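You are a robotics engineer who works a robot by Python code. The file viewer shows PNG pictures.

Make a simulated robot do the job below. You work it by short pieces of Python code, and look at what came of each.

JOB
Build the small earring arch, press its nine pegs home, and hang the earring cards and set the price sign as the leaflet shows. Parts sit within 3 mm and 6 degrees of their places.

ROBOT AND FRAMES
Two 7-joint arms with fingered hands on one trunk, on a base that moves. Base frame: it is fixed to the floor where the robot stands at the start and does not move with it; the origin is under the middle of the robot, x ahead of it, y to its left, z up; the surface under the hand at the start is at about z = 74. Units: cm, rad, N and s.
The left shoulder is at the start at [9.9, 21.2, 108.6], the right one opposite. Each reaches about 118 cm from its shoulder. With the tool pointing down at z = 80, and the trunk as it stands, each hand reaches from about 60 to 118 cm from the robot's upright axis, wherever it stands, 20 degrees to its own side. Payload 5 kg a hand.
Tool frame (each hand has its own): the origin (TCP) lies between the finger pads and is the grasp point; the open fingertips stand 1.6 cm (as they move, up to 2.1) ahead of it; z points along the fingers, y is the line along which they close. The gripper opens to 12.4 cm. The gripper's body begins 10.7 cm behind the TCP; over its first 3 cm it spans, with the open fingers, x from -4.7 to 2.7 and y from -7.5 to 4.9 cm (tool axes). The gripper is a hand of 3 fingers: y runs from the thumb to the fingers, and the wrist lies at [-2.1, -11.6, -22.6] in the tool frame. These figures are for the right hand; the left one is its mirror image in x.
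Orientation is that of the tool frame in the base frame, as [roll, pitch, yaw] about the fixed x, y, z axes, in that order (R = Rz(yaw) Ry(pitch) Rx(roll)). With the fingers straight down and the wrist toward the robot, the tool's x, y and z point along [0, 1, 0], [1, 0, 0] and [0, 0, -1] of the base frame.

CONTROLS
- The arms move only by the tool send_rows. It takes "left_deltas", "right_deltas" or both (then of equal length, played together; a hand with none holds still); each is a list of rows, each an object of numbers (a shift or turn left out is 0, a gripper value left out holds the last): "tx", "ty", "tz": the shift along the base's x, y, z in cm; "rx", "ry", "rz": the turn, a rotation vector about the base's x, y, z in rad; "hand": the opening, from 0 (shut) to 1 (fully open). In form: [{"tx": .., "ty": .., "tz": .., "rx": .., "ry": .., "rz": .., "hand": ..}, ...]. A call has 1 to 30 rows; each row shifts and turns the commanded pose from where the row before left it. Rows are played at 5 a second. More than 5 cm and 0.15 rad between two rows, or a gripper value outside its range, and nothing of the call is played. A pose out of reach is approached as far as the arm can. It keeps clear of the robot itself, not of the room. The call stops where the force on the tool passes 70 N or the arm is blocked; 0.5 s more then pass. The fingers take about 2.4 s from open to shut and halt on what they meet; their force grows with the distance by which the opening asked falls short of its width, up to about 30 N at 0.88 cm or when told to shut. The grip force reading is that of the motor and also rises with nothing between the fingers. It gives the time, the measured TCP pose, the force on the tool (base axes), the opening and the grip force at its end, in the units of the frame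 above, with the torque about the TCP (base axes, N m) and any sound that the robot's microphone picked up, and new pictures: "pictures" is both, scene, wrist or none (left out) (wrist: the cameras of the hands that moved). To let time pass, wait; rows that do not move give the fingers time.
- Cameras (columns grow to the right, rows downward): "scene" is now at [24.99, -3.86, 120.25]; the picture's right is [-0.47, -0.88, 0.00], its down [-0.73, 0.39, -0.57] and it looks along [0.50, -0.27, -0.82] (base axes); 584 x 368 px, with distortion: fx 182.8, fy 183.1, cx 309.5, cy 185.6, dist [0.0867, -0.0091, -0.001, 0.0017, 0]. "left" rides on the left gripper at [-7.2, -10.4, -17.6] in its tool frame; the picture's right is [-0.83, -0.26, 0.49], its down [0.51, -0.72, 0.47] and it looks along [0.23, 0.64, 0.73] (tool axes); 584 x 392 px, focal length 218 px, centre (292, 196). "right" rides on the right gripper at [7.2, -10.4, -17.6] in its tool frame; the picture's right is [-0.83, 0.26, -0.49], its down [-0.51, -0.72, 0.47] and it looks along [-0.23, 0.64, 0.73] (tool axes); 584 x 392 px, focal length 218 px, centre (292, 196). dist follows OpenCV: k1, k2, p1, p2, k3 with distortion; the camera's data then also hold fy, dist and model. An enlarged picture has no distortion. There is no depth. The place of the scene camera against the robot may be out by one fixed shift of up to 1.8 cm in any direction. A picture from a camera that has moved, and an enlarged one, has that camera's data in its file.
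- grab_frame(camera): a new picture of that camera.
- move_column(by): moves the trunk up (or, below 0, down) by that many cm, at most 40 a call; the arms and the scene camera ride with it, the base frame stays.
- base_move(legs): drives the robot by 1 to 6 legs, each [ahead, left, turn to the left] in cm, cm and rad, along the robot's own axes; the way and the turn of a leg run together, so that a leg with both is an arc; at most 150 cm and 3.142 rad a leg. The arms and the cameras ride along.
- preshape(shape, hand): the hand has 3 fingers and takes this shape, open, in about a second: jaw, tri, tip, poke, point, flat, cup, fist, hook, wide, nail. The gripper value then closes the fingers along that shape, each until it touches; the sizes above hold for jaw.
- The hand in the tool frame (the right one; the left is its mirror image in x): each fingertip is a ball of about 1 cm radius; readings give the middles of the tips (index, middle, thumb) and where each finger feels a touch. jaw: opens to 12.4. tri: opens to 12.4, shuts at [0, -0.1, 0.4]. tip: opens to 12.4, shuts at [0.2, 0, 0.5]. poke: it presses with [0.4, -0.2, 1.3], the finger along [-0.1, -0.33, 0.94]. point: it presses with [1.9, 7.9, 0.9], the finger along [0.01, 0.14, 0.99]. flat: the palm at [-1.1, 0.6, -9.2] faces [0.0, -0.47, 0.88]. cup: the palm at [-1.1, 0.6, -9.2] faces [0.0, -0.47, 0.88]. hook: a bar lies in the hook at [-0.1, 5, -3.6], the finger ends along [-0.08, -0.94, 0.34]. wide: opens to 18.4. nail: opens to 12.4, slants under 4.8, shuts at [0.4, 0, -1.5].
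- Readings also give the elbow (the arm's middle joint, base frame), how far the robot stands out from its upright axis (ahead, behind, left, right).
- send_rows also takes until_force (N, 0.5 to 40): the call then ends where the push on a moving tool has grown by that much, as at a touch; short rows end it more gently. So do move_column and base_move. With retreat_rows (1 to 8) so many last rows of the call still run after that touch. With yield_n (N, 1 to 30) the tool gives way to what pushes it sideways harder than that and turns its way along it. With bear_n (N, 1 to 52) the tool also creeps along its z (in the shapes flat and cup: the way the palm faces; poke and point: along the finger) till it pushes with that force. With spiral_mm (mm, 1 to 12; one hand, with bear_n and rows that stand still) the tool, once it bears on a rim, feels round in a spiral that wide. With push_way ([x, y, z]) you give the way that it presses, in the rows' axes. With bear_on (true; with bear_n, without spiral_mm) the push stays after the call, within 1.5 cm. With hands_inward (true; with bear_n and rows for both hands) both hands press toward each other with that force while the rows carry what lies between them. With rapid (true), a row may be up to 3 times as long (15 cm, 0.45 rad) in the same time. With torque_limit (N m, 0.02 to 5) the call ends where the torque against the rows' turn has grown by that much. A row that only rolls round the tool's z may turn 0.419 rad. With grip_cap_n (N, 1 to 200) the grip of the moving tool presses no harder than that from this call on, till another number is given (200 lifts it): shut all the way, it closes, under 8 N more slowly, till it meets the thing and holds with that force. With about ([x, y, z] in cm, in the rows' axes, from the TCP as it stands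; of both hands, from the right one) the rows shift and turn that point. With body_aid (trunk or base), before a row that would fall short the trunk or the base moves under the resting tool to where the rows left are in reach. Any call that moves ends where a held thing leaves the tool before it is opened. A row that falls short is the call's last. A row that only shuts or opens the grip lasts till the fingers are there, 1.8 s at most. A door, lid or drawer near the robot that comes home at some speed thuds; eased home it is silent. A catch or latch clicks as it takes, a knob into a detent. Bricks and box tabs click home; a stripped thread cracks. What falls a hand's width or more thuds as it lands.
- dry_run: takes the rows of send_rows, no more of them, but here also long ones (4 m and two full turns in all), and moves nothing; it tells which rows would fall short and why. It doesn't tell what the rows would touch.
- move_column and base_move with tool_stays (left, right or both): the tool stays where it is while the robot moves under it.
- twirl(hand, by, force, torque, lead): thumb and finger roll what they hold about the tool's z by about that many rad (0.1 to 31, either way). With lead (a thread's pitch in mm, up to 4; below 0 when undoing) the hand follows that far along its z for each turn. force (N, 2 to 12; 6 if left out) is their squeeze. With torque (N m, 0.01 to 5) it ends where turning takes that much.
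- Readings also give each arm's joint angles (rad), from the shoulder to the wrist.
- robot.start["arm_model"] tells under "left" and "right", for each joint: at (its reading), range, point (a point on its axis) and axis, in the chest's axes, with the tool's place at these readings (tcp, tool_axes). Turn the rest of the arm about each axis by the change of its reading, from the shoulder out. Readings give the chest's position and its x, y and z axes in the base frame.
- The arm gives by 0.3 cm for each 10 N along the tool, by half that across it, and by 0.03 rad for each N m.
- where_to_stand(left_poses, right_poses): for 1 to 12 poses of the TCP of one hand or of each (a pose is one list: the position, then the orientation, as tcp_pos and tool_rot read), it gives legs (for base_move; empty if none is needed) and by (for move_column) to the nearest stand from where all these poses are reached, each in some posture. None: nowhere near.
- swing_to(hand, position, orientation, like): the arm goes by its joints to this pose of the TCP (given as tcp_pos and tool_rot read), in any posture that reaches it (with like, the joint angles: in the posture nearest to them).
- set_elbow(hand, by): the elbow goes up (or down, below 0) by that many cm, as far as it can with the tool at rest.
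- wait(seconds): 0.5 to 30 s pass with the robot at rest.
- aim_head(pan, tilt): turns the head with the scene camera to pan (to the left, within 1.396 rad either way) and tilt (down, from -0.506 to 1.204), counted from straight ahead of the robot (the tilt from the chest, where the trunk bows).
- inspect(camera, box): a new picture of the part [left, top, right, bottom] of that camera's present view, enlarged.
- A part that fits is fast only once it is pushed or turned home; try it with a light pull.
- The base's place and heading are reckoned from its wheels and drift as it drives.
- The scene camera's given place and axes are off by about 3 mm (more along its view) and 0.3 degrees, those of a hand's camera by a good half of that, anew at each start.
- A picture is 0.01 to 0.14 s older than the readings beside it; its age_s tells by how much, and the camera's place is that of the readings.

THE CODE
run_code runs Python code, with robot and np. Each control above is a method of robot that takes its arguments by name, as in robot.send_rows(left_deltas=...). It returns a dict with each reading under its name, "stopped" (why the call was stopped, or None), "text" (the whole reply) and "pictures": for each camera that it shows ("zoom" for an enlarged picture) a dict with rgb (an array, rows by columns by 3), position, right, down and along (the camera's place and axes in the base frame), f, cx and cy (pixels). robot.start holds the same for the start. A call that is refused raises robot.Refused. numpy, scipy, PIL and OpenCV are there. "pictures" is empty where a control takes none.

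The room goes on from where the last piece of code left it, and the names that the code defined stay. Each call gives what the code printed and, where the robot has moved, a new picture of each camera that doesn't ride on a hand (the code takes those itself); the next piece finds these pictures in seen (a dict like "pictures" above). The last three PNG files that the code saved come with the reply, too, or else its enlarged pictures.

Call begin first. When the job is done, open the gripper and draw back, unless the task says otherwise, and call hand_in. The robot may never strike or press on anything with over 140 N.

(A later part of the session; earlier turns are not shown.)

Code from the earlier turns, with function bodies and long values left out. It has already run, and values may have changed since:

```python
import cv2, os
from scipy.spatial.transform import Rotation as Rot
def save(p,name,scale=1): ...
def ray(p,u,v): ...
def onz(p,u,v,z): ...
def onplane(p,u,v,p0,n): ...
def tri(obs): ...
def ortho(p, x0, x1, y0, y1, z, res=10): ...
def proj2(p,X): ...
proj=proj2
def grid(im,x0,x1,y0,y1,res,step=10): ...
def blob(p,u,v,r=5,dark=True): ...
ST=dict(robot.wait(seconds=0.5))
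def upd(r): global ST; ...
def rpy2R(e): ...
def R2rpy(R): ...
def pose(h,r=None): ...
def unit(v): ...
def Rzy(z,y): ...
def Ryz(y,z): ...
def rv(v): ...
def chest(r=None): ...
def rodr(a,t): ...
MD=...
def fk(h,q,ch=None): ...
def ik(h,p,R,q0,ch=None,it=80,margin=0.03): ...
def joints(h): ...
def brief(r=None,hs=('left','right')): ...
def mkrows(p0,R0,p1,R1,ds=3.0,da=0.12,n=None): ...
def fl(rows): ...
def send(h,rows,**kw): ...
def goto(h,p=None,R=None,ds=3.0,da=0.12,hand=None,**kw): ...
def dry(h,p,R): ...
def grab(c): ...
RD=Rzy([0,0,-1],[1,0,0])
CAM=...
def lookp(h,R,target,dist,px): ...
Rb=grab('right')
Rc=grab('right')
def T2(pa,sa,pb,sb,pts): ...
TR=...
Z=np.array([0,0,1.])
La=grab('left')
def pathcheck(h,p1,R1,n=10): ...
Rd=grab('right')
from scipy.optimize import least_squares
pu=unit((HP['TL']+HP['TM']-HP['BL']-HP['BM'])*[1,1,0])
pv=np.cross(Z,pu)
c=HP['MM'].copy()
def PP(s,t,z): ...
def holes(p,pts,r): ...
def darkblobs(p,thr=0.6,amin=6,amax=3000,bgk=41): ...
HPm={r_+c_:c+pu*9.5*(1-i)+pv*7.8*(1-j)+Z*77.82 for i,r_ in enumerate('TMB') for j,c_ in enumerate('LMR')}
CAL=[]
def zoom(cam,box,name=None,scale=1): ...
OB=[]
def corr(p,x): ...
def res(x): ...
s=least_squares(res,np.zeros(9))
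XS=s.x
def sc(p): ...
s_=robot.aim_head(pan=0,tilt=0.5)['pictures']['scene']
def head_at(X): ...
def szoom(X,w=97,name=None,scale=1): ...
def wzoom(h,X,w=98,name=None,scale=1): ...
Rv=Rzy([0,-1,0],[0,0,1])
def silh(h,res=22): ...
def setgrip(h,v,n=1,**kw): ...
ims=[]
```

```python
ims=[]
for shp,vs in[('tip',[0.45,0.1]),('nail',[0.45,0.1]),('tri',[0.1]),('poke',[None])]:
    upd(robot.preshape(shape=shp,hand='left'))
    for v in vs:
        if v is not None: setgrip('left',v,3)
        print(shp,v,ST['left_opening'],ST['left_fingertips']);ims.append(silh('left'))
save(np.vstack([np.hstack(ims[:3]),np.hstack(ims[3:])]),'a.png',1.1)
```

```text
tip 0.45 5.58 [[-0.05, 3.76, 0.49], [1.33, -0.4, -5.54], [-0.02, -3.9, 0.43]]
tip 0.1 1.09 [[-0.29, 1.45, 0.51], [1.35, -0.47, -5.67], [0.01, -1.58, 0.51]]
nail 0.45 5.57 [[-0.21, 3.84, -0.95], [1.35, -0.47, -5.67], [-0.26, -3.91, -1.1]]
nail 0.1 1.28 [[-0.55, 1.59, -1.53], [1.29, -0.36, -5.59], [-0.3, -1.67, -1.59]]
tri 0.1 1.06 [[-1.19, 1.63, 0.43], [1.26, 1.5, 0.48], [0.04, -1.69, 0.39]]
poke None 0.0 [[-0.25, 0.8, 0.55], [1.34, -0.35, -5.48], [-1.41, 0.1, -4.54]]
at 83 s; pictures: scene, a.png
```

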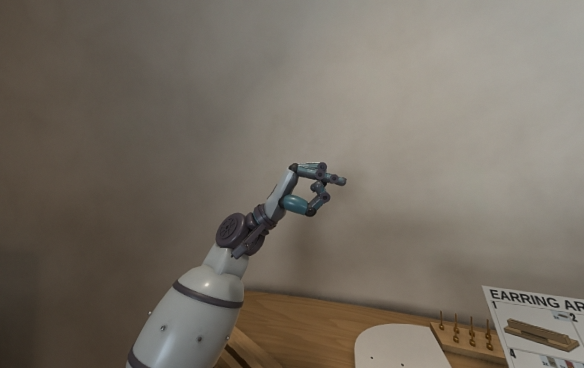

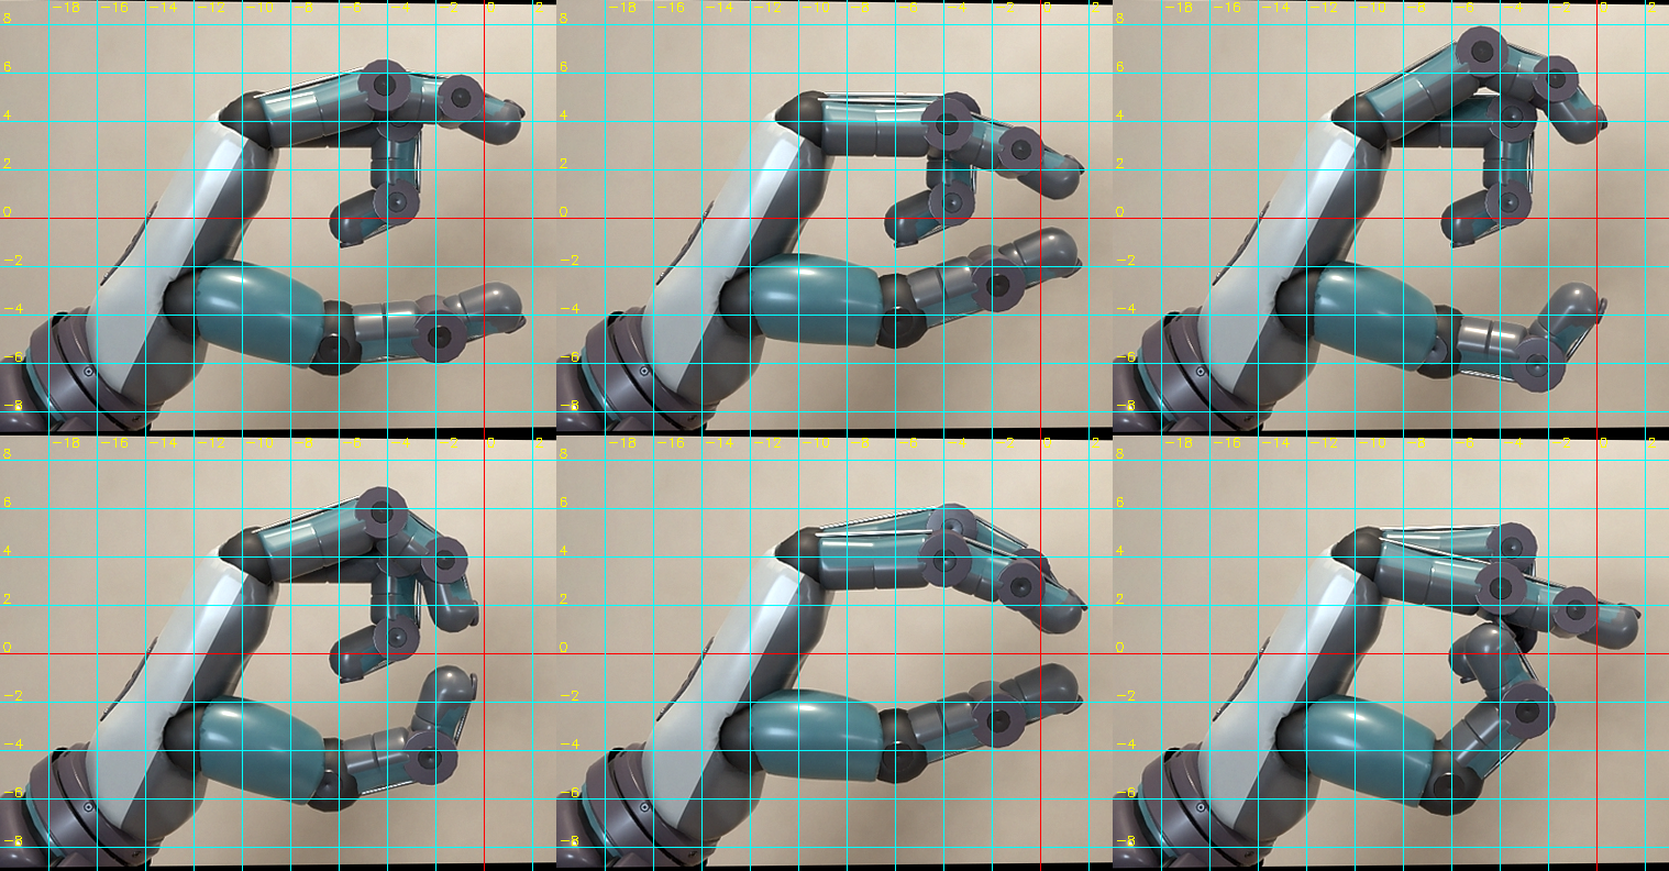

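```python
def st_(X): X=np.array(X)-c;return np.array([X@pu,X@pv,X[2]])
print('wall',st_(onz(Rb,590/2,447/2,0)),st_(onz(Rc,520/1.5,490/1.5,0)),st_(onz(Rd,300/1.5,462/1.5,0)))
print('table back',st_(onz(La,500/1.5,212/1.5,74.2)),st_(onz(La,650/1.5,136/1.5,74.2)))
head_at([60,18,78])
ZB2=szoom([60,18,77],w=125,name='a.png',scale=2.5)
Rq=rv([0,0,0.9])@RD
P_=lookp('left',Rq,[61,18,78],42,(420,170));print(P_,P_+Rq@CAM['left'][0]);print(dry('left',P_,Rq))
Rq2=rv([0,0,0.3])@RD
P2=lookp('left',Rq2,[61,18,78],42,(420,170));print(P2,P2+Rq2@CAM['left'][0]);print(dry('left',P2,Rq2))
```

```text
wall [  35.23 -120.33    0.  ] [  37.78 -161.67    0.  ] [ 31.85 -15.95   0.  ]
table back [35.8  15.37 74.2 ] [ 36.02 -10.86  74.2 ]
[39.97 21.56 95.1 ] [ 39.15   8.93 112.7 ]
every row is in reach
left fingertips at the last pose, as now bent (base frame): [[40.3, 21.3, 94.6], [38.6, 22.0, 100.7], [40.4, 20.7, 100.0]]
[45.65 32.81 95.1 ] [ 37.85  22.86 112.7 ]
every row is in reach
left fingertips at the last pose, as now bent (base frame): [[45.8, 32.4, 94.7], [44.8, 34.0, 100.8], [45.5, 32.0, 100.1]]
at 85 s; pictures: scene, a.png
```

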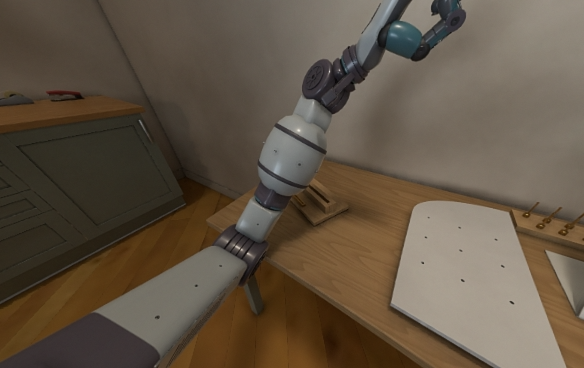

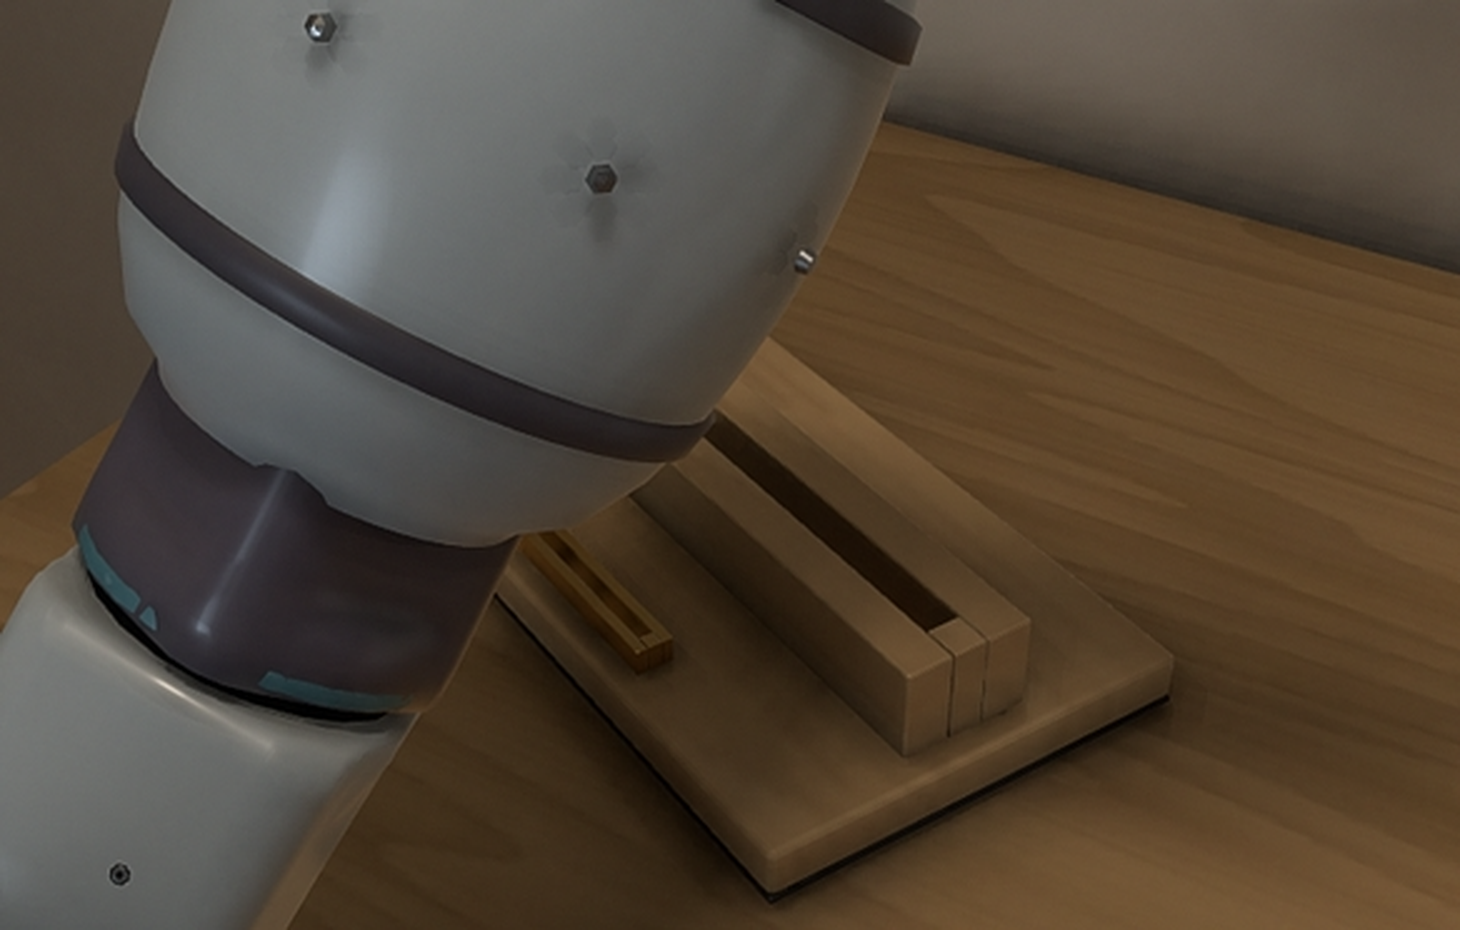

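```python
goto('left',P2+[3,0,2],Rq2,ds=4);brief(hs=['left'])
ZB3=wzoom('left',[61,18,78],w=200,name='a.png',scale=2.5)
Rq3=rv([0,0,-0.2])@RD
P3=lookp('left',Rq3,[61,18,78],40,(400,250));print(P3,P3+Rq3@CAM['left'][0]);t=dry('left',P3,Rq3);print(t)
if t.startswith('every'):
    goto('left',P3,Rq3,ds=4);brief(hs=['left'])
    ZB4=wzoom('left',[61,18,78],w=220,name='b.png',scale=2.5)
```

```text
L p [48.57 32.85 96.97] rot [3.14, 0.001, 1.872] F [0.1, -0.5, 0.5] M [-0.01, 0.01, 0.01] op 0.0 gf 0.1
  t 89.3 stopped None | 
[61.56 27.2  98.61] [ 49.94  22.21 116.21]
every row is in reach
left fingertips at the last pose, as now bent (base frame): [[61.5, 26.6, 98.3], [61.4, 28.5, 104.4], [61.1, 26.3, 103.7]]
L p [61.5  27.1  98.66] rot [-3.141, -0.003, 1.373] F [-0.3, -0.3, 0.2] M [0.01, -0.03, 0.02] op 0.0 gf 0.0
  t 90.9 stopped None |
at 91 s; pictures: scene, a.png, b.png
```

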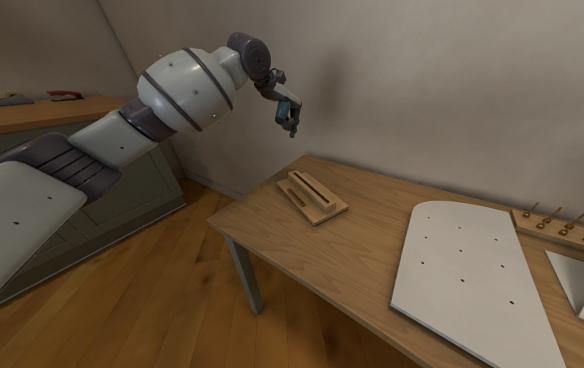

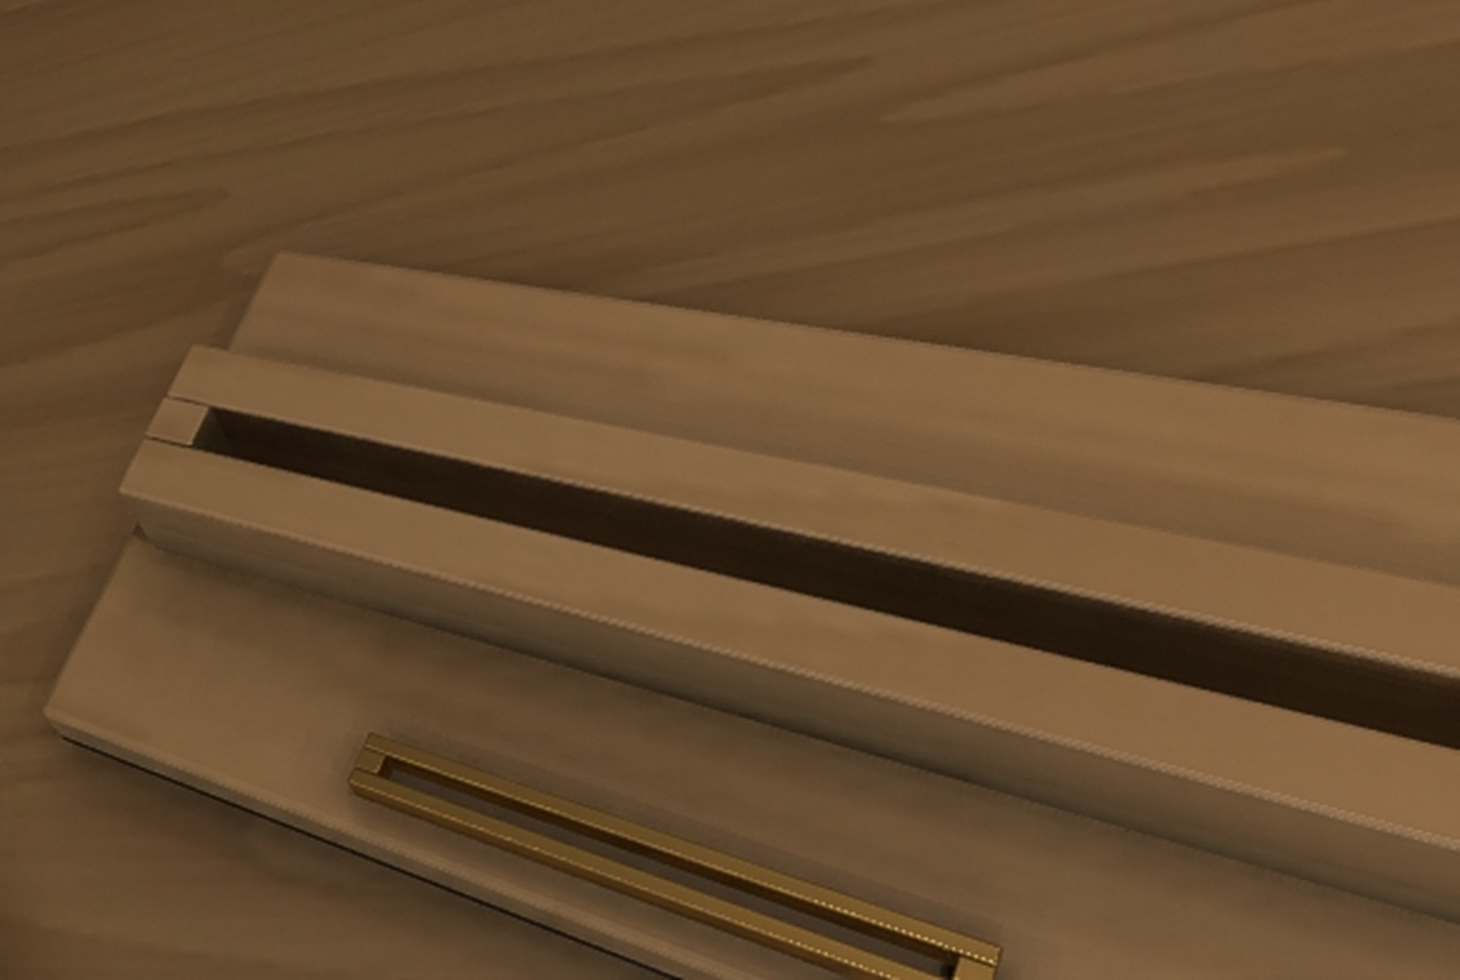

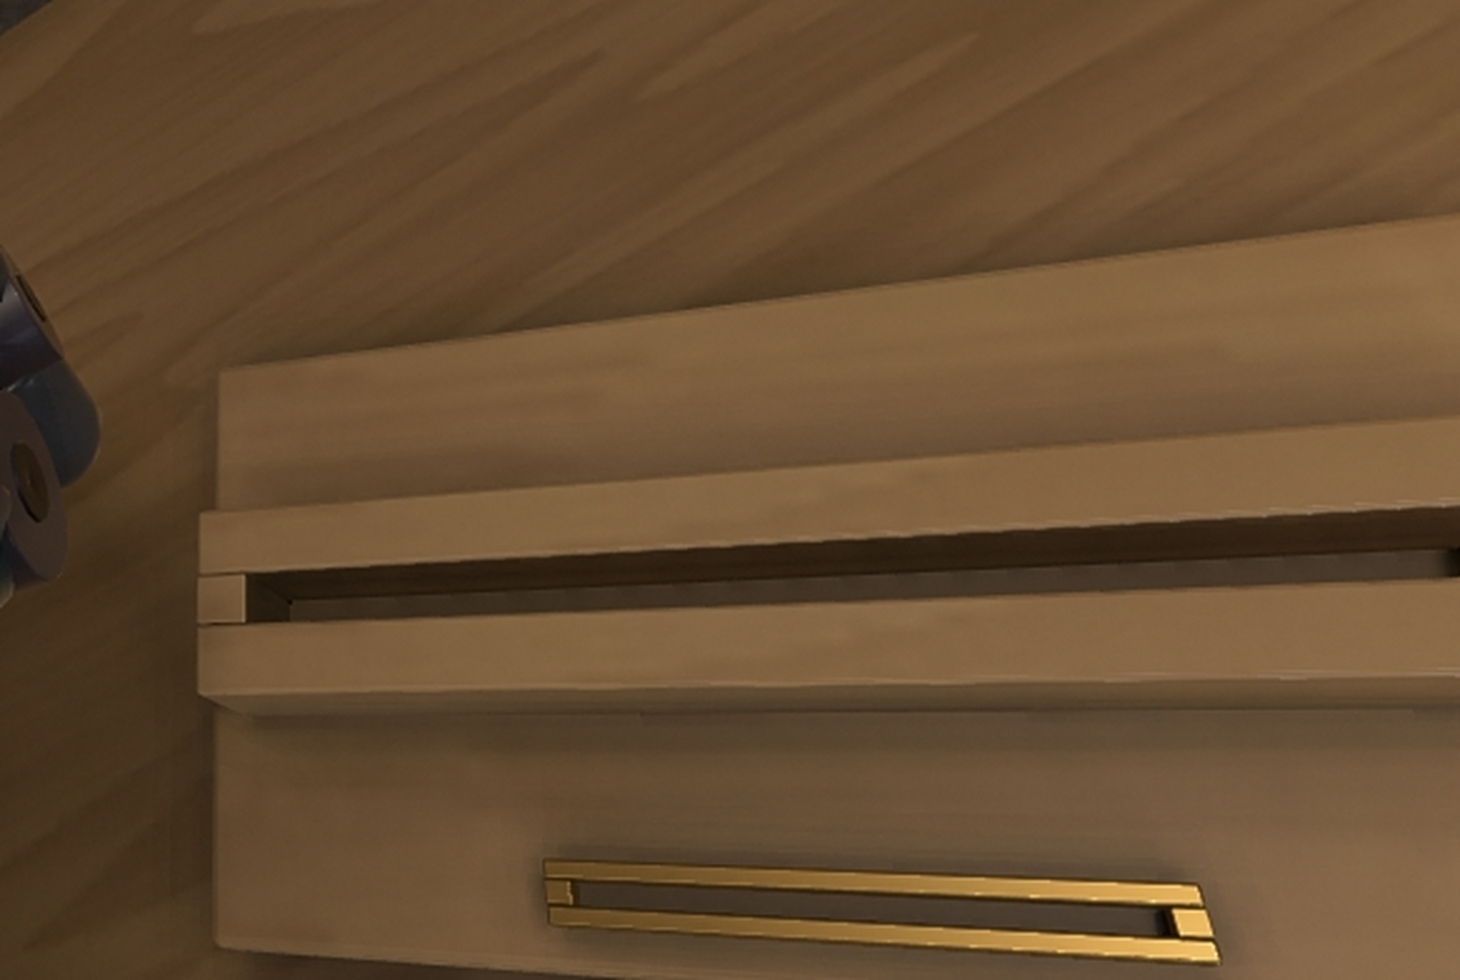

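```python
ZB5=wzoom('left',[57,17,78],w=270,name='a.png',scale=2.5)
ZB6=szoom([59,19,77],w=97,name='b.png',scale=2.5)
```

```text
at 91 s; pictures: a.png, b.png
```

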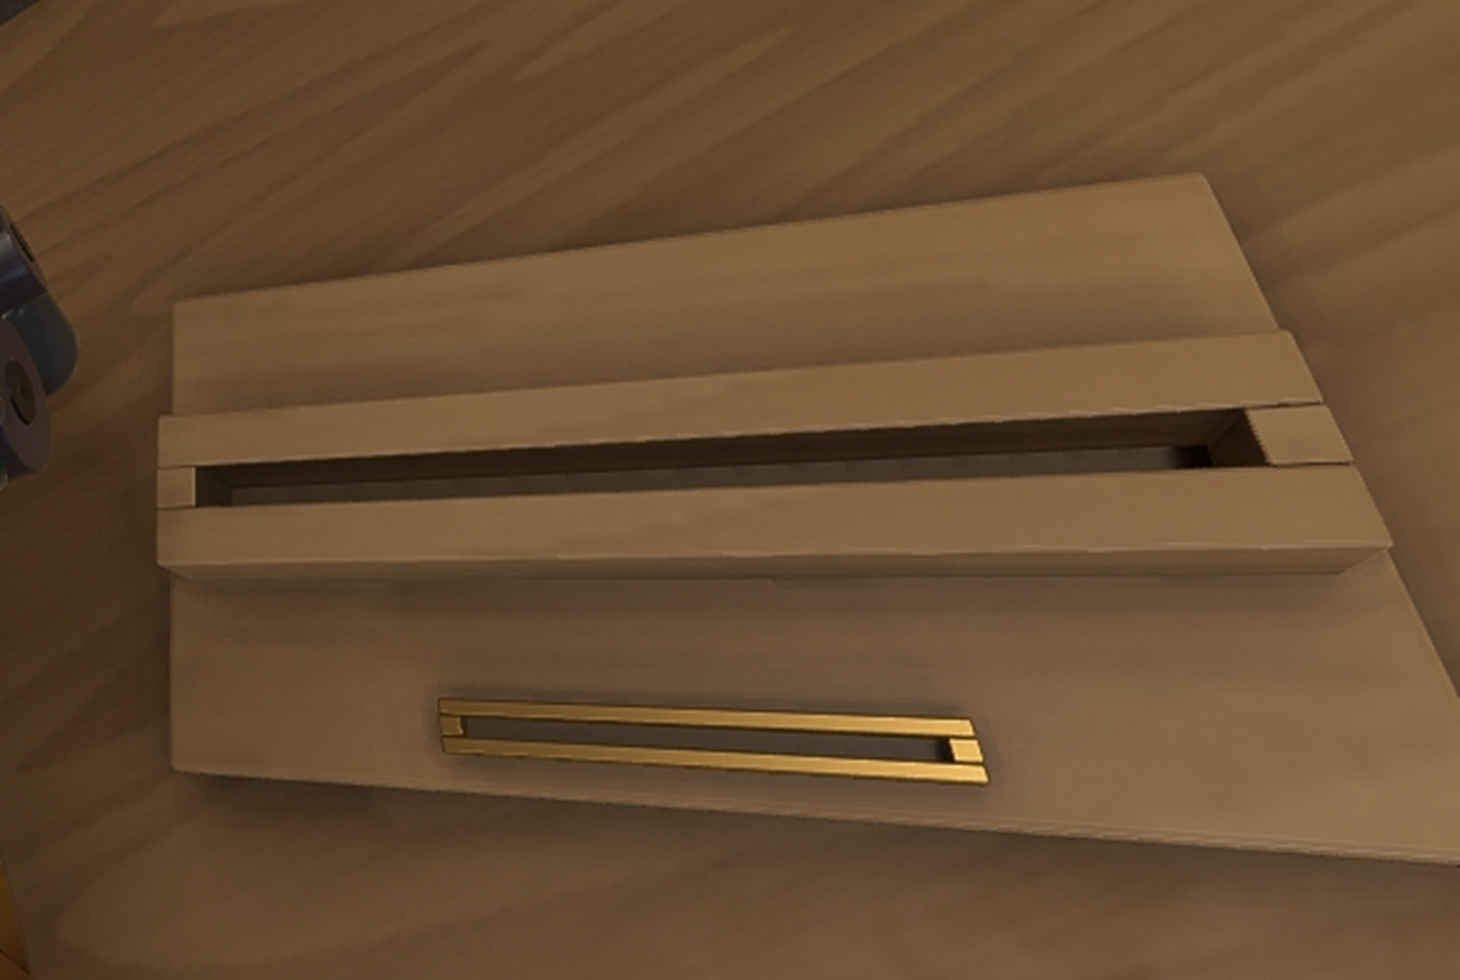

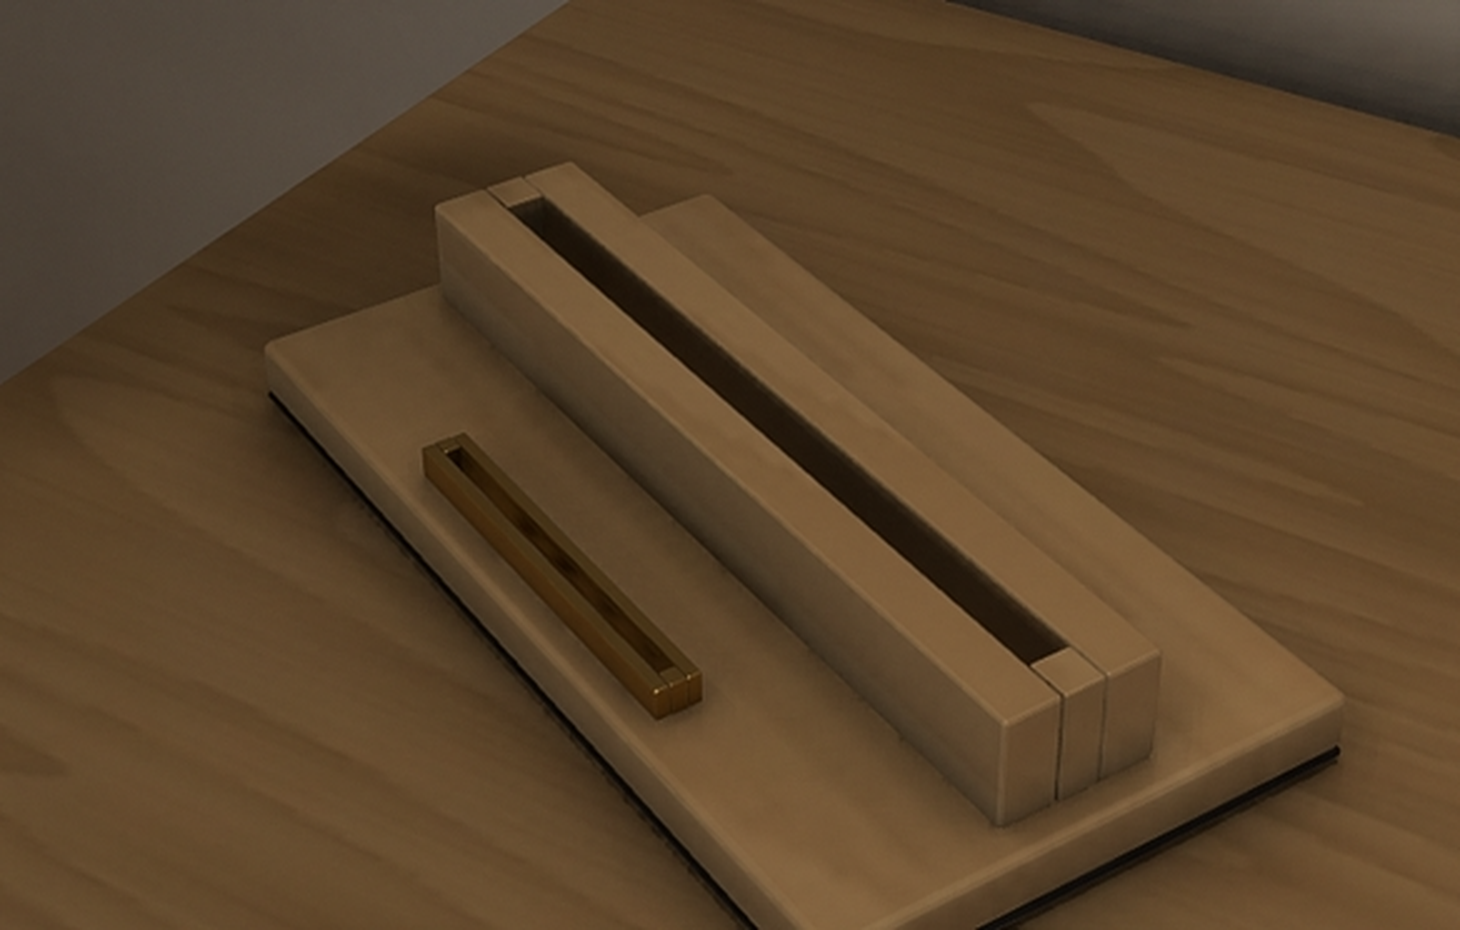

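```python
TB=T2(ZB5,2.5,ZB6,2.5,{
'sLB':((196,466),(541,197)),'sLF':((196,506),(509,209)),'sRB':((1246,408),(1069,647)),'sRF':((1271,466),(1030,666)),
'oLB':((159,417),(571,161)),'oLF':((158,565),(435,206)),'oRB':((1290,331),(1160,653)),'oRF':((1391,546),(1003,724)),
'footRF':((1341,572),(1000,825)),
'gLB':((463,715),(459,447)),'gLF':((464,736),(446,453)),'gRB':((949,737),(673,666)),'gRF':((955,762),(657,674)),
'bLB':((174,301),(708,194)),'bLF':((172,768),(265,348)),'bRB':((1205,174),(1345,697))})
BO=(TB['sLB']+TB['sLF']+TB['sRB']+TB['sRF'])/4
bl=unit((TB['sLB']+TB['sLF']-TB['sRB']-TB['sRF']+TB['oLB']+TB['oLF']-TB['oRB']-TB['oRF'])*[1,1,0]);bn=np.cross(bl,Z)
print(BO,bl,bn,np.degrees(np.arctan2(bn[1],bn[0])))
for k,X in TB.items(): print(k,np.array([(X-BO)@bn,(X-BO)@bl,X[2]]))
```

```text
sLB [66.29 28.69 79.75] 0.05
sLF [65.29 29.35 79.74] 0.13
sRB [52.05  7.72 79.84] 0.05
sRF [51.01  8.41 79.82] 0.11
oLB [68.46 28.78 79.81] 0.1
oLF [64.49 31.4  79.83] 0.12
oRB [52.71  5.68 79.78] 0.05
oRF [48.88  8.35 79.8 ] 0.08
footRF [48.9   8.3  76.63] 0.1
gLB [56.65 26.6  77.51] 0.05
gLF [56.26 26.87 77.49] 0.11
gRB [50.39 17.35 77.48] 0.06
gRF [49.98 17.64 77.45] 0.09
bLB [73.63 26.47 76.3 ] 0.08
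bLF [60.46 35.32 76.26] 0.13
bRB [56.74  1.77 76.41] 0.08
[58.66 18.54 79.79] [ 0.56  0.83 -0.  ] [ 0.83 -0.56  0.  ] -34.21737732020586
sLB [ 0.61 12.69 79.75]
sLF [-0.59 12.66 79.74]
sRB [  0.62 -12.67  79.84]
sRF [ -0.63 -12.68  79.82]
oLB [ 2.34 13.98 79.81]
oLF [-2.41 13.91 79.83]
oRB [  2.32 -13.99  79.78]
oRF [ -2.36 -13.93  79.8 ]
footRF [ -2.31 -13.97  76.63]
gLB [-6.19  5.53 77.51]
gLF [-6.66  5.53 77.49]
gRB [-6.17 -5.64 77.48]
gRF [-6.67 -5.63 77.45]
bLB [ 7.93 14.97 76.3 ]
bLF [-7.94 14.88 76.26]
bRB [  7.84 -14.95  76.41]
at 91 s; pictures: none, as the robot has not moved
```

```python
CH=[]
def chrel():
    x,y,hd=ST['robot x, y, heading'];cp,cR=chest();Rh=rv([0,0,hd]).T
    q=Rh@(cp-[x,y,0]);Rr=Rh@cR
    return q[0],q[2],np.arctan2(-Rr[2,0],Rr[0,0])
goto('left',[50,25,100],RD,ds=4)
CH.append(chrel())
for k in range(3):
    r=upd(robot.move_column(by=8));CH.append(chrel());brief();print(CH[-1],ST['trunk travel left (down, up)'])
```

```text
L p [ 50.15  25.17 107.95] rot [3.138, 0.004, 1.57] F [0.1, 0.0, -0.1] M [0.01, 0.0, -0.03] op 0.0 gf 0.1
R p [ 15.16 -70.13 112.77] rot [3.135, -0.003, 1.417] F [-0.4, -0.1, 0.3] M [-0.01, 0.01, 0.0] op 12.4 gf 0.0
  t 94.0 stopped None | 
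(np.float64(6.938555088294743), np.float64(116.68), np.float64(0.5696066566676442)) [-35.2, 21.1]
L p [ 50.13  24.99 116.03] rot [-3.139, 0.007, 1.567] F [-0.9, -0.1, -0.1] M [0.0, 0.01, 0.0] op 0.0 gf 0.0
R p [ 15.23 -70.03 120.73] rot [3.136, 0.0, 1.417] F [0.2, -0.2, 0.4] M [0.0, 0.03, 0.01] op 12.4 gf 0.1
  t 95.5 stopped None | 
(np.float64(5.4684615489353625), np.float64(124.77), np.float64(0.4774622905314857)) [-43.2, 13.1]
L p [ 50.11  25.09 123.85] rot [-3.141, 0.007, 1.567] F [-0.2, 0.5, 0.1] M [0.0, 0.06, -0.02] op 0.0 gf 0.1
R p [ 15.18 -70.01 128.73] rot [3.138, -0.002, 1.417] F [1.3, 0.7, 0.1] M [-0.01, -0.02, -0.04] op 12.4 gf 0.2
  t 97.1 stopped None | 
(np.float64(2.4986350080549857), np.float64(133.16), np.float64(0.31203817067305456)) [-51.2, 5.1]
at 97 s; pictures: scene
```

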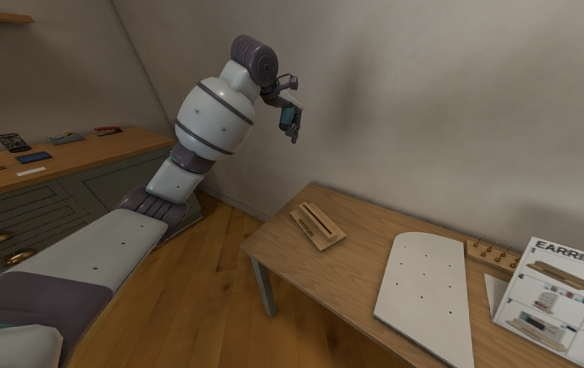

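```python
CHa=np.array(CH,float);print(CHa)
def mkch(x,y,hd,zc):
    a=np.interp(zc,CHa[:,1],CHa[:,0]);pit=np.interp(zc,CHa[:,1],CHa[:,2]);Rh=rv([0,0,hd])
    return np.array([x,y,0])+Rh@np.array([a,0,zc]),Rh@rv([0,pit,0])
def armpts(P):
    # upper arm, elbow, forearm bulb, wrist with radii
    S,E,W=P[1],P[3],P[5];F=P[4]
    return np.array([S*0.4+E*0.6,E,F,F*0.55+W*0.45,W]),np.array([7,6,5.5,8.5,5.5])
def clear(P,ch,obs=None):
    X,r=armpts(P);s=(X-c)@pu;t=(X-c)@pv
    d=[np.maximum(np.maximum(X[:,2]-(74.2+8),-27.9-s),t-76)-r,37-s-r]
    cp,cR=ch;Q=(X[1:]-cp)@cR
    body=np.hypot(Q[:,0]/0.8,Q[:,1])-17-r[1:]
    hdp=cp+cR@[0,0,0]+np.array([0,0,19])+unit(cR[:,0]*[1,1,0])*9
    d+= [np.where(Q[:,2]<12,body,10),np.linalg.norm(X[1:]-hdp,axis=1)-12-r[1:]]
    if obs is not None: d.append(obs(X)-r)
    return np.concatenate(d)
def solve(h,p,R,q0,ch,obs=None,wq=0.02):
    m=MD[h];lo,hi=m['rng'].T;q0=np.array(q0,float)
    def f(q):
        pp,RR,P,A=fk(h,q,ch)
        mg=np.minimum(q-lo,hi-q)
        return np.concatenate([(pp-p)*3,90*Rot.from_matrix(RR@R.T).as_rotvec(),np.clip(0.45-mg,0,None)*4,np.clip(5-clear(P,ch,obs),0,None)*0.3,(q-q0)*wq])
    s=least_squares(f,np.clip(q0,lo+1e-3,hi-1e-3),bounds=(lo,hi),max_nfev=40)
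    q=s.x;pp,RR,P,A=fk(h,q,ch)
    return q,s.cost,dict(err=float(np.linalg.norm(s.fun[:6])/3),mg=float(np.minimum(q-lo,hi-q).min()),cl=float(clear(P,ch,obs).min()),elb=P[3])
QSEED={'right':[[0.6,1.2,0.9,1.8,1.4,-1.6,0.4],[1.2,0.6,0.3,1.5,0.5,-1.2,0.5],[1.2,1.4,1.4,1.5,1.5,-1,-1.5],[1.5,0.8,0.8,1.5,-1.5,1.0,0.],[1.5,0.8,0.8,1.5,2.3,-1.0,1.5]],
       'left':[[0.6,1.2,-0.9,1.8,1.4,-1.6,0.4],[1.85,0.4,-0.8,1.9,0.7,-1.6,1.0],[1.2,1.4,-1.4,1.5,1.5,-1,-1.5],[1.5,0.8,-0.8,1.5,-1.5,1.0,0.],[1.5,0.8,-0.8,1.5,2.3,-1.0,1.5]]}
def best(h,p,R,ch,obs=None,all=False):
    o=sorted([solve(h,np.array(p,float),R,q,ch,obs) for q in QSEED[h]],key=lambda a:a[1])
    return o if all else o[0]
def chain(h,poses,ch,obs=None,q0=None):
    outs=[]
    for q in (QSEED[h] if q0 is None else [q0]):
        o=[]
        for p,R in poses:
            o.append(solve(h,np.array(p,float),R,q,ch,obs,wq=0.02 if not o else 0.2));q=o[-1][0]
            if o[-1][1]>30: break
        outs.append((sum(a[1] for a in o)+100*(len(poses)-len(o)),o))
    return min(outs,key=lambda a:a[0])
def tiltR(th): return Rzy(-pu*np.cos(th)-Z*np.sin(th),pu*np.sin(th)-Z*np.cos(th))
def arcp(ph,sig=20,t=-0.5):
    return PP(-23.25,t,74.2)+(sig+23.6)*(pu*np.cos(ph)+Z*np.sin(ph))+0.6*(-pu*np.sin(ph)+Z*np.cos(ph))
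POS=[(arcp(np.radians(a)),tiltR(np.radians(max(a,38)))) for a in(17,38,55,72,90)]
Rb_=Rzy(-Z,bn);POS2=[(BO*[1,1,0]+Z*127,Rb_),(BO*[1,1,0]+Z*120,Rb_)]
import time;t0=time.time()
for h,x,y,hd,zc in[('left',-5,-5,-0.16,125),('left',-10,-5,-0.16,133),('left',-5,0,-0.5,125),('left',-12,-20,-0.16,125),('right',-5,25,-0.16,125),('right',-10,10,-0.16,125),('right',-12,-15,-0.16,133),('right',-8,-25,0,125)]:
    ch=mkch(x,y,hd,zc);cst,o=chain(h,POS+POS2,ch)
    print(h,x,y,hd,zc,round(cst,1),[(round(a[2]['err'],1),round(a[2]['mg'],2),round(a[2]['cl'])) for a in o],time.time()-t0)
```

```text
[[  8.24 109.37   0.64]
 [  6.94 116.68   0.57]
 [  5.47 124.77   0.48]
 [  2.5  133.16   0.31]]
left -5 -5 -0.16 125 5.9 [(0.0, 0.37, 3), (0.0, 0.45, 10), (0.0, 0.55, 10), (0.0, 0.43, 10), (0.1, 0.14, -2), (0.0, 0.44, 10), (0.0, 0.36, 10)] 11.427601337432861
left -10 -5 -0.16 133 30.2 [(2.5, 0.11, 5), (0.0, 0.4, 10), (0.0, 0.58, 10), (0.0, 0.51, 10), (0.0, 0.15, 4), (0.0, 0.53, 10), (0.0, 0.48, 10)] 25.61796522140503
left -5 0 -0.5 125 4.6 [(0.0, 0.45, 3), (0.0, 0.45, 10), (0.0, 0.48, 10), (0.0, 0.36, 10), (0.1, 0.13, 0), (0.0, 0.3, 10), (0.0, 0.22, 10)] 33.118682622909546
left -12 -20 -0.16 125 247.5 [(0.0, 0.45, 3), (0.0, 0.45, 10), (0.0, 0.54, 10), (0.0, 0.29, 10), (3.1, 0.0, -3)] 39.33910155296326
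right -5 25 -0.16 125 2.4 [(0.0, 0.45, 3), (0.0, 0.39, 10), (0.0, 0.41, 10), (0.0, 0.38, 10), (0.0, 0.03, 10), (0.0, 0.3, 10), (0.0, 0.36, 10)] 44.690887451171875
right -10 10 -0.16 125 305.6 [(0.0, 0.45, 3), (0.0, 0.44, 10), (0.0, 0.45, 10), (0.0, 0.29, 10), (4.8, 0.0, 10)] 50.8772234916687
right -12 -15 -0.16 133 372.9 [(0.0, 0.45, 3), (0.0, 0.45, 10), (0.0, 0.56, 10), (0.0, 0.26, 10), (6.2, 0.0, 6)] 57.159398317337036
right -8 -25 0 125 318.6 [(0.0, 0.45, 3), (0.0, 0.45, 10), (0.0, 0.49, 10), (0.0, 0.15, 10), (4.9, 0.0, -7)] 62.061129331588745
at 97 s; pictures: none, as the robot has not moved
```

```python
def armdist(Pa,Pb,pa,pb):
    def seg(P,p): 
        K=[P[1],P[3],P[4],P[5],p];return np.vstack([np.linspace(K[i],K[i+1],8) for i in range(4)])
    A,B=seg(Pa,pa),seg(Pb,pb);return np.linalg.norm(A[:,None]-B[None],axis=2).min()
pp_=PP(-21.8,-0.5,77.8)
for h,x,y,hd,zc in[('left',-5,0,-0.5,125),('left',-7,5,-0.5,125),('right',-7,27,-0.3,125),('right',-12,25,-0.3,125)]:
    ch=mkch(x,y,hd,zc);o_='left' if h=='right' else 'right'
    cst,o=chain(h,POS+POS2,ch,q0=QSEED[h][0])
    print(h,x,y,hd,zc,round(cst,1),[(round(a[2]['err'],1),round(a[2]['mg'],2),round(a[2]['cl'])) for a in o]);print(o[0][0],o[4][0])
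    for yaw in([0,0.8,1.4] if o_=='right' else [0,-0.8,-1.4]):
        Rp=rv([0,0,yaw])@rv([0,-0.1,0])@RD
        q,cs,inf=solve(o_,pp_+Z*1.3,Rp,QSEED[o_][0],ch)
        print('   press',yaw,round(cs,2),inf,q,round(armdist(fk(h,o[0][0],ch)[2],fk(o_,q,ch)[2],POS[0][0],pp_)))
```

```text
left -5 0 -0.5 125 4.6 [(0.0, 0.45, 3), (0.0, 0.45, 10), (0.0, 0.48, 10), (0.0, 0.36, 10), (0.1, 0.13, 0), (0.0, 0.3, 10), (0.0, 0.22, 10)]
[ 1.9   0.39 -1.62  1.08  1.72 -1.56  1.02] [ 2.6   0.22 -1.49  2.38  1.7  -1.83  2.45]
   press 0 24.56 {'err': 2.257838364350446, 'mg': 4.440892098500626e-16, 'cl': 9.756518984539099, 'elb': array([-23.84, -23.21,  78.52])} [ 0.13  0.19 -0.23  2.51  0.24 -1.41 -0.14] 41
   press 0.8 0.95 {'err': 0.018134667314184425, 'mg': 0.10614159880393403, 'cl': 5.331865691782774, 'elb': array([-21.42, -42.75,  82.69])} [ 0.36  0.55 -0.28  2.41  0.98 -1.43 -0.56] 41
   press 1.4 0.25 {'err': 0.010320615035019945, 'mg': 0.2724964132638448, 'cl': 4.999510493539802, 'elb': array([-13.67, -55.66,  90.23])} [ 0.73  0.77 -0.62  2.24  1.42 -1.42 -0.94] 40
left -7 5 -0.5 125 1.8 [(0.0, 0.45, 3), (0.0, 0.45, 10), (0.0, 0.52, 10), (0.0, 0.44, 10), (0.0, 0.25, 3), (0.0, 0.32, 10), (0.0, 0.24, 10)]
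[ 1.92  0.23 -1.67  0.82  1.78 -1.56  0.91] [ 2.64  0.18 -1.57  2.26  1.65 -1.76  2.36]
   press 0 1.56 {'err': 0.019891914807556938, 'mg': 0.00832389314622306, 'cl': 12.329910742318262, 'elb': array([-26.84, -34.03,  82.17])} [ 0.25  0.51 -0.3   2.5   0.35 -1.33  0.15] 41
   press 0.8 0.53 {'err': 0.014064673756365305, 'mg': 0.19386874053224723, 'cl': 5.763613491710025, 'elb': array([-21.93, -39.73,  83.31])} [ 0.42  0.57 -0.22  2.32  1.08 -1.44 -0.63] 41
   press 1.4 0.06 {'err': 0.0050239380384338094, 'mg': 0.36643657963049714, 'cl': 4.999553515318027, 'elb': array([-15.18, -50.69,  90.19])} [ 0.74  0.76 -0.54  2.15  1.48 -1.49 -1.03] 40
right -7 27 -0.3 125 9.7 [(1.3, 0.14, 4), (0.0, 0.38, 10), (0.0, 0.45, 10), (0.0, 0.45, 10), (0.0, 0.12, 10), (0.0, 0.34, 10), (0.0, 0.4, 10)]
[ 1.88  0.25 -1.36  0.18  1.32 -1.67 -0.21] [ 2.52  1.75 -1.52  2.4   1.57 -1.42  0.53]
   press 0 2.59 {'err': 0.05622493826122107, 'mg': 5.551115123125783e-17, 'cl': 11.353936833689303, 'elb': array([ 36.62,  12.73, 106.15])} [ 1.63 -0.4  -1.8   1.44  0.58 -1.9   2.13] 17
   press -0.8 0.3 {'err': 0.009306859660890314, 'mg': 0.257514693870058, 'cl': 6.901228828677077, 'elb': array([38.16, 24.29, 95.1 ])} [ 1.38 -0.14 -1.57  1.7   0.21 -1.51  1.25] 20
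   press -1.4 0.05 {'err': 0.00361953742576286, 'mg': 0.3719221716122509, 'cl': 8.164450767969072, 'elb': array([42.93, 28.48, 98.24])} [ 1.47 -0.03 -1.57  1.71  0.54 -1.07  0.72] 18
right -12 25 -0.3 125 675.9 [(4.1, 0.13, 8)]
Traceback (most recent call last):
  File "code39", line 9, in <module>
    print(h,x,y,hd,zc,round(cst,1),[(round(a[2]['err'],1),round(a[2]['mg'],2),round(a[2]['cl'])) for a in o]);print(o[0][0],o[4][0])
                                                                                                                            ~^^^
IndexError: list index out of range
at 97 s; pictures: none, as the robot has not moved
```

```python
upd(robot.move_column(by=-8))
def drive_to(x,y,hd,**kw):
    x0,y0,h0=ST['robot x, y, heading'];d=rv([0,0,-h0])@np.array([x-x0,y-y0,0]);dh=hd-h0
    if abs(dh)>1e-3:
        k=(dh/2)/np.sin(dh/2);d=k*rv([0,0,-dh/2])@d
    return upd(robot.base_move(legs=[[float(d[0]),float(d[1]),float(dh)]],**kw))
r=drive_to(-7,5,-0.5);brief();print(ST['robot x, y, heading'],ST['stands out'],chrel())
SURV=dict(c=c.copy(),pu=pu.copy(),pv=pv.copy(),BO=BO.copy(),bn=bn.copy(),bl=bl.copy(),HP={k:v.copy() for k,v in HPm.items()},TR={k:v.copy() for k,v in TR.items()},TB={k:v.copy() for k,v in TB.items()})
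def Tw(T,X): return (rv([0,0,T[2]])@(np.array(X)-[50,0,0]).T).T+[50+T[0],T[1],0]
def setT(T):
    global c,pu,pv,BO,bn,bl,TT
    TT=np.array(T);Rz=rv([0,0,T[2]])
    c=Tw(T,SURV['c']);BO=Tw(T,SURV['BO']);pu=Rz@SURV['pu'];pv=Rz@SURV['pv'];bn=Rz@SURV['bn'];bl=Rz@SURV['bl']
head_at(c+Z*78)
def match(z,pts,amin=15,amax=200):
    b=np.array([x for x in darkblobs(z) if amin<x[2]<amax]);pr=proj(z,pts);bst=None
    for i in range(len(b)):
      for j in range(len(pr)):
        sh=b[i,:2]-pr[j]
        d=np.linalg.norm(pr[:,None]+sh-b[None,:,:2],axis=2)
        cs=np.minimum(d.min(1),15).sum()+0.05*np.linalg.norm(sh)
        if bst is None or cs<bst[0]: bst=(cs,d.argmin(1),d.min(1)<15)
    return b[bst[1],:2],bst[2]
Hs=np.array(list(SURV['HP'].values()))
z=szoom(c+Z*78,w=130,name='a.png',scale=1.5);ob,ok=match(z,Hs)
s=least_squares(lambda T:(proj(z,Tw(T,Hs[ok]))-ob[ok]).ravel(),[0,0,0]);print(np.round(s.x,4).tolist(),ok.sum(),np.std(s.fun));setT(s.x)
```

```text
L p [ 76.58  -1.33 116.16] rot [3.14, 0.007, 1.055] F [0.3, -0.3, -0.9] M [0.02, 0.02, -0.04] op 0.0 gf 0.1
R p [ -0.59 -66.92 120.89] rot [3.139, -0.003, 0.902] F [-0.2, 0.2, 0.2] M [0.0, 0.03, -0.01] op 12.4 gf 0.1
  t 101.4 stopped None | 
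[-5.97, 4.62, -0.509] [80.6, 26.0, 62.1, 73.0] (np.float64(5.059077234853999), np.float64(124.68), np.float64(0.47697130099916596))
[0.8546, -0.2431, -0.005] 9 0.07958469260596425
at 103 s; pictures: scene, a.png
```

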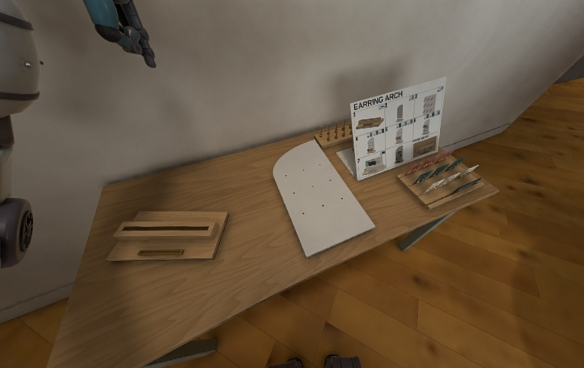

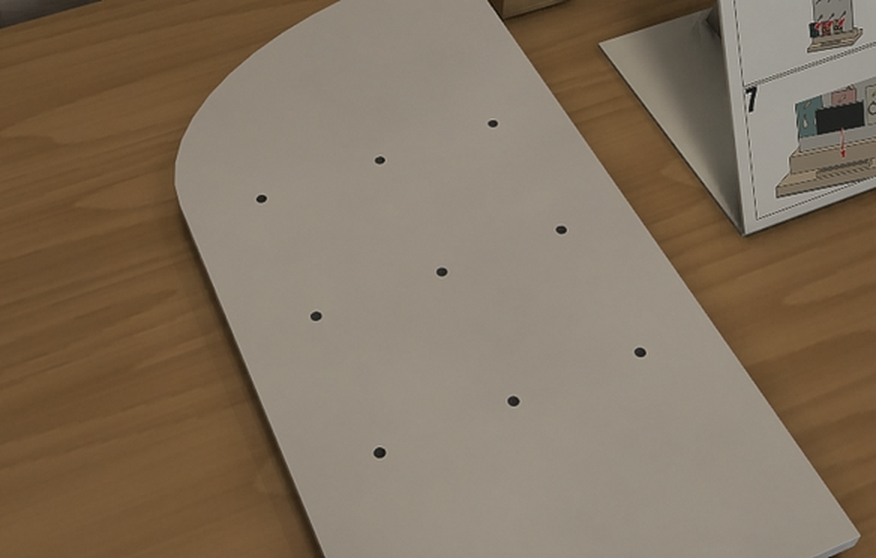

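```python
z=sc(zoom('scene',[0,280,97,342],'a.png',1.5));ZW=z
ph=np.radians(17)
def seesaw(ph,sig,t,up=0.6): return PP(-15.6,t,76.6)+(sig+15.6)*(pu*np.cos(ph)+Z*np.sin(ph))+up*(-pu*np.sin(ph)+Z*np.cos(ph))
G=seesaw(ph,20,-0.5);Rg=tiltR(np.radians(38));W0=G+pv*16.5
print(G,st_(G),W0,st_(G+Rg@[2.1,-11.6,-22.6]))
print(dry('left',W0+Z*12,Rg));pathcheck('left',W0+Z*12,Rg);print(joints('left'),ST['left_elbow'])
```

```text
[ 67.18 -33.57  87.58] [18.27 -0.5  87.58] [ 69.98 -17.31  87.58] [ 28.94   1.6  110.64]
every row is in reach
left fingertips at the last pose, as now bent (base frame): [[69.6, -17.8, 99.2], [74.4, -16.8, 103.3], [73.5, -18.9, 102.8]]
q [ 1.75  0.54 -1.04  1.22  1.41 -1.98  0.97] err 0.0 elbow [ 57.11  19.15 112.97] wrist [ 80.83 -17.01 122.6 ]
[ 1.43  0.74 -0.29  1.87  0.84 -1.88  0.43] [53.32, 32.06, 105.67]
at 103 s; pictures: scene, a.png
```

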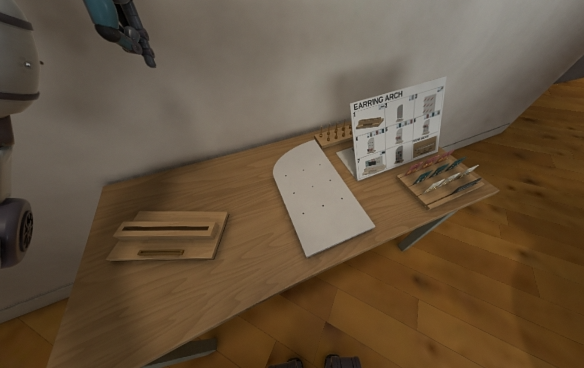

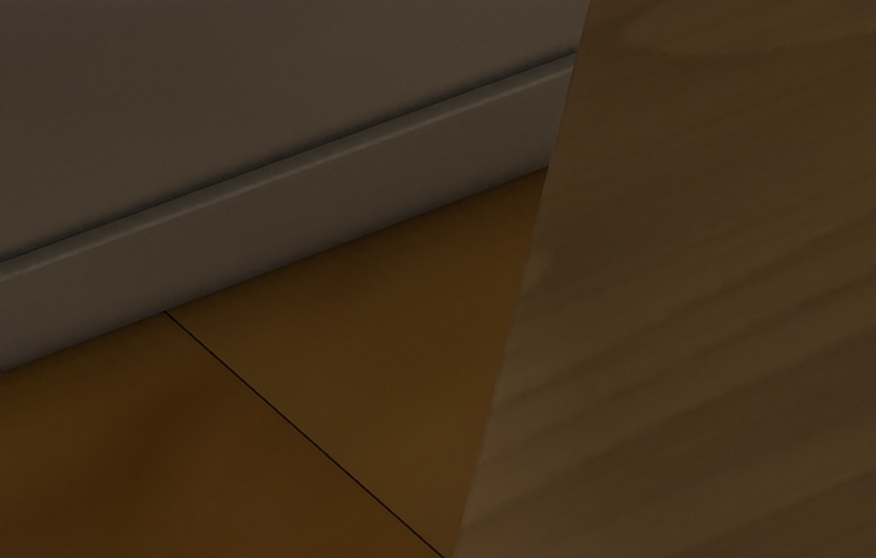

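```python
print(st_(onz(ZW,165/1.5,311/1.5,0)),st_(onz(ZW,547/1.5,167/1.5,0)))
upd(robot.preshape(shape='jaw',hand='left'));upd(robot.preshape(shape='poke',hand='right'))
setgrip('left',0.45,0)
goto('left',W0+Z*12-pu*4,Rg);brief();print(joints('left'),ST['left_elbow'])
def drypath(h,poses,show=True):
    p0,R0=pose(h);rows=[]
    for p,R in poses: rows+=mkrows(p0,R0,p,R,n=1);p0,R0=np.array(p),R
    t=robot.dry_run(**{h+'_deltas':fl(rows)})['text'].split('\n')[0]
    if show: print(t)
    return t.startswith('every')
POS=[(arcp(np.radians(a)),tiltR(np.radians(max(a,38)))) for a in(25,38,47,55,63,72,81,90)]
Rb_=Rzy(-Z,bn);POS2=[(POS[-1][0]+Z*8,POS[-1][1]),(BO*[1,1,0]+Z*127,Rb_),(BO*[1,1,0]+Z*120,Rb_)]
drypath('left',[(W0,Rg),(G,Rg)]+POS+POS2)
```

```text
[ 36.34 162.68   0.  ] [ 36.37 141.66   0.  ]
L p [ 66.05 -16.62  99.55] rot [-2.233, -0.001, 1.402] F [0.1, -0.2, 0.4] M [0.03, 0.01, -0.02] op 5.5 gf 0.1
R p [ -0.52 -67.   120.9 ] rot [3.139, -0.003, 0.902] F [0.1, -0.4, -0.6] M [0.05, 0.01, 0.0] op 0.0 gf 0.0
  t 109.6 stopped None | 
[ 1.88  0.65 -1.31  1.38  1.64 -1.83  1.08] [57.67, 23.62, 117.63]
every row is in reach
at 110 s; pictures: scene
```

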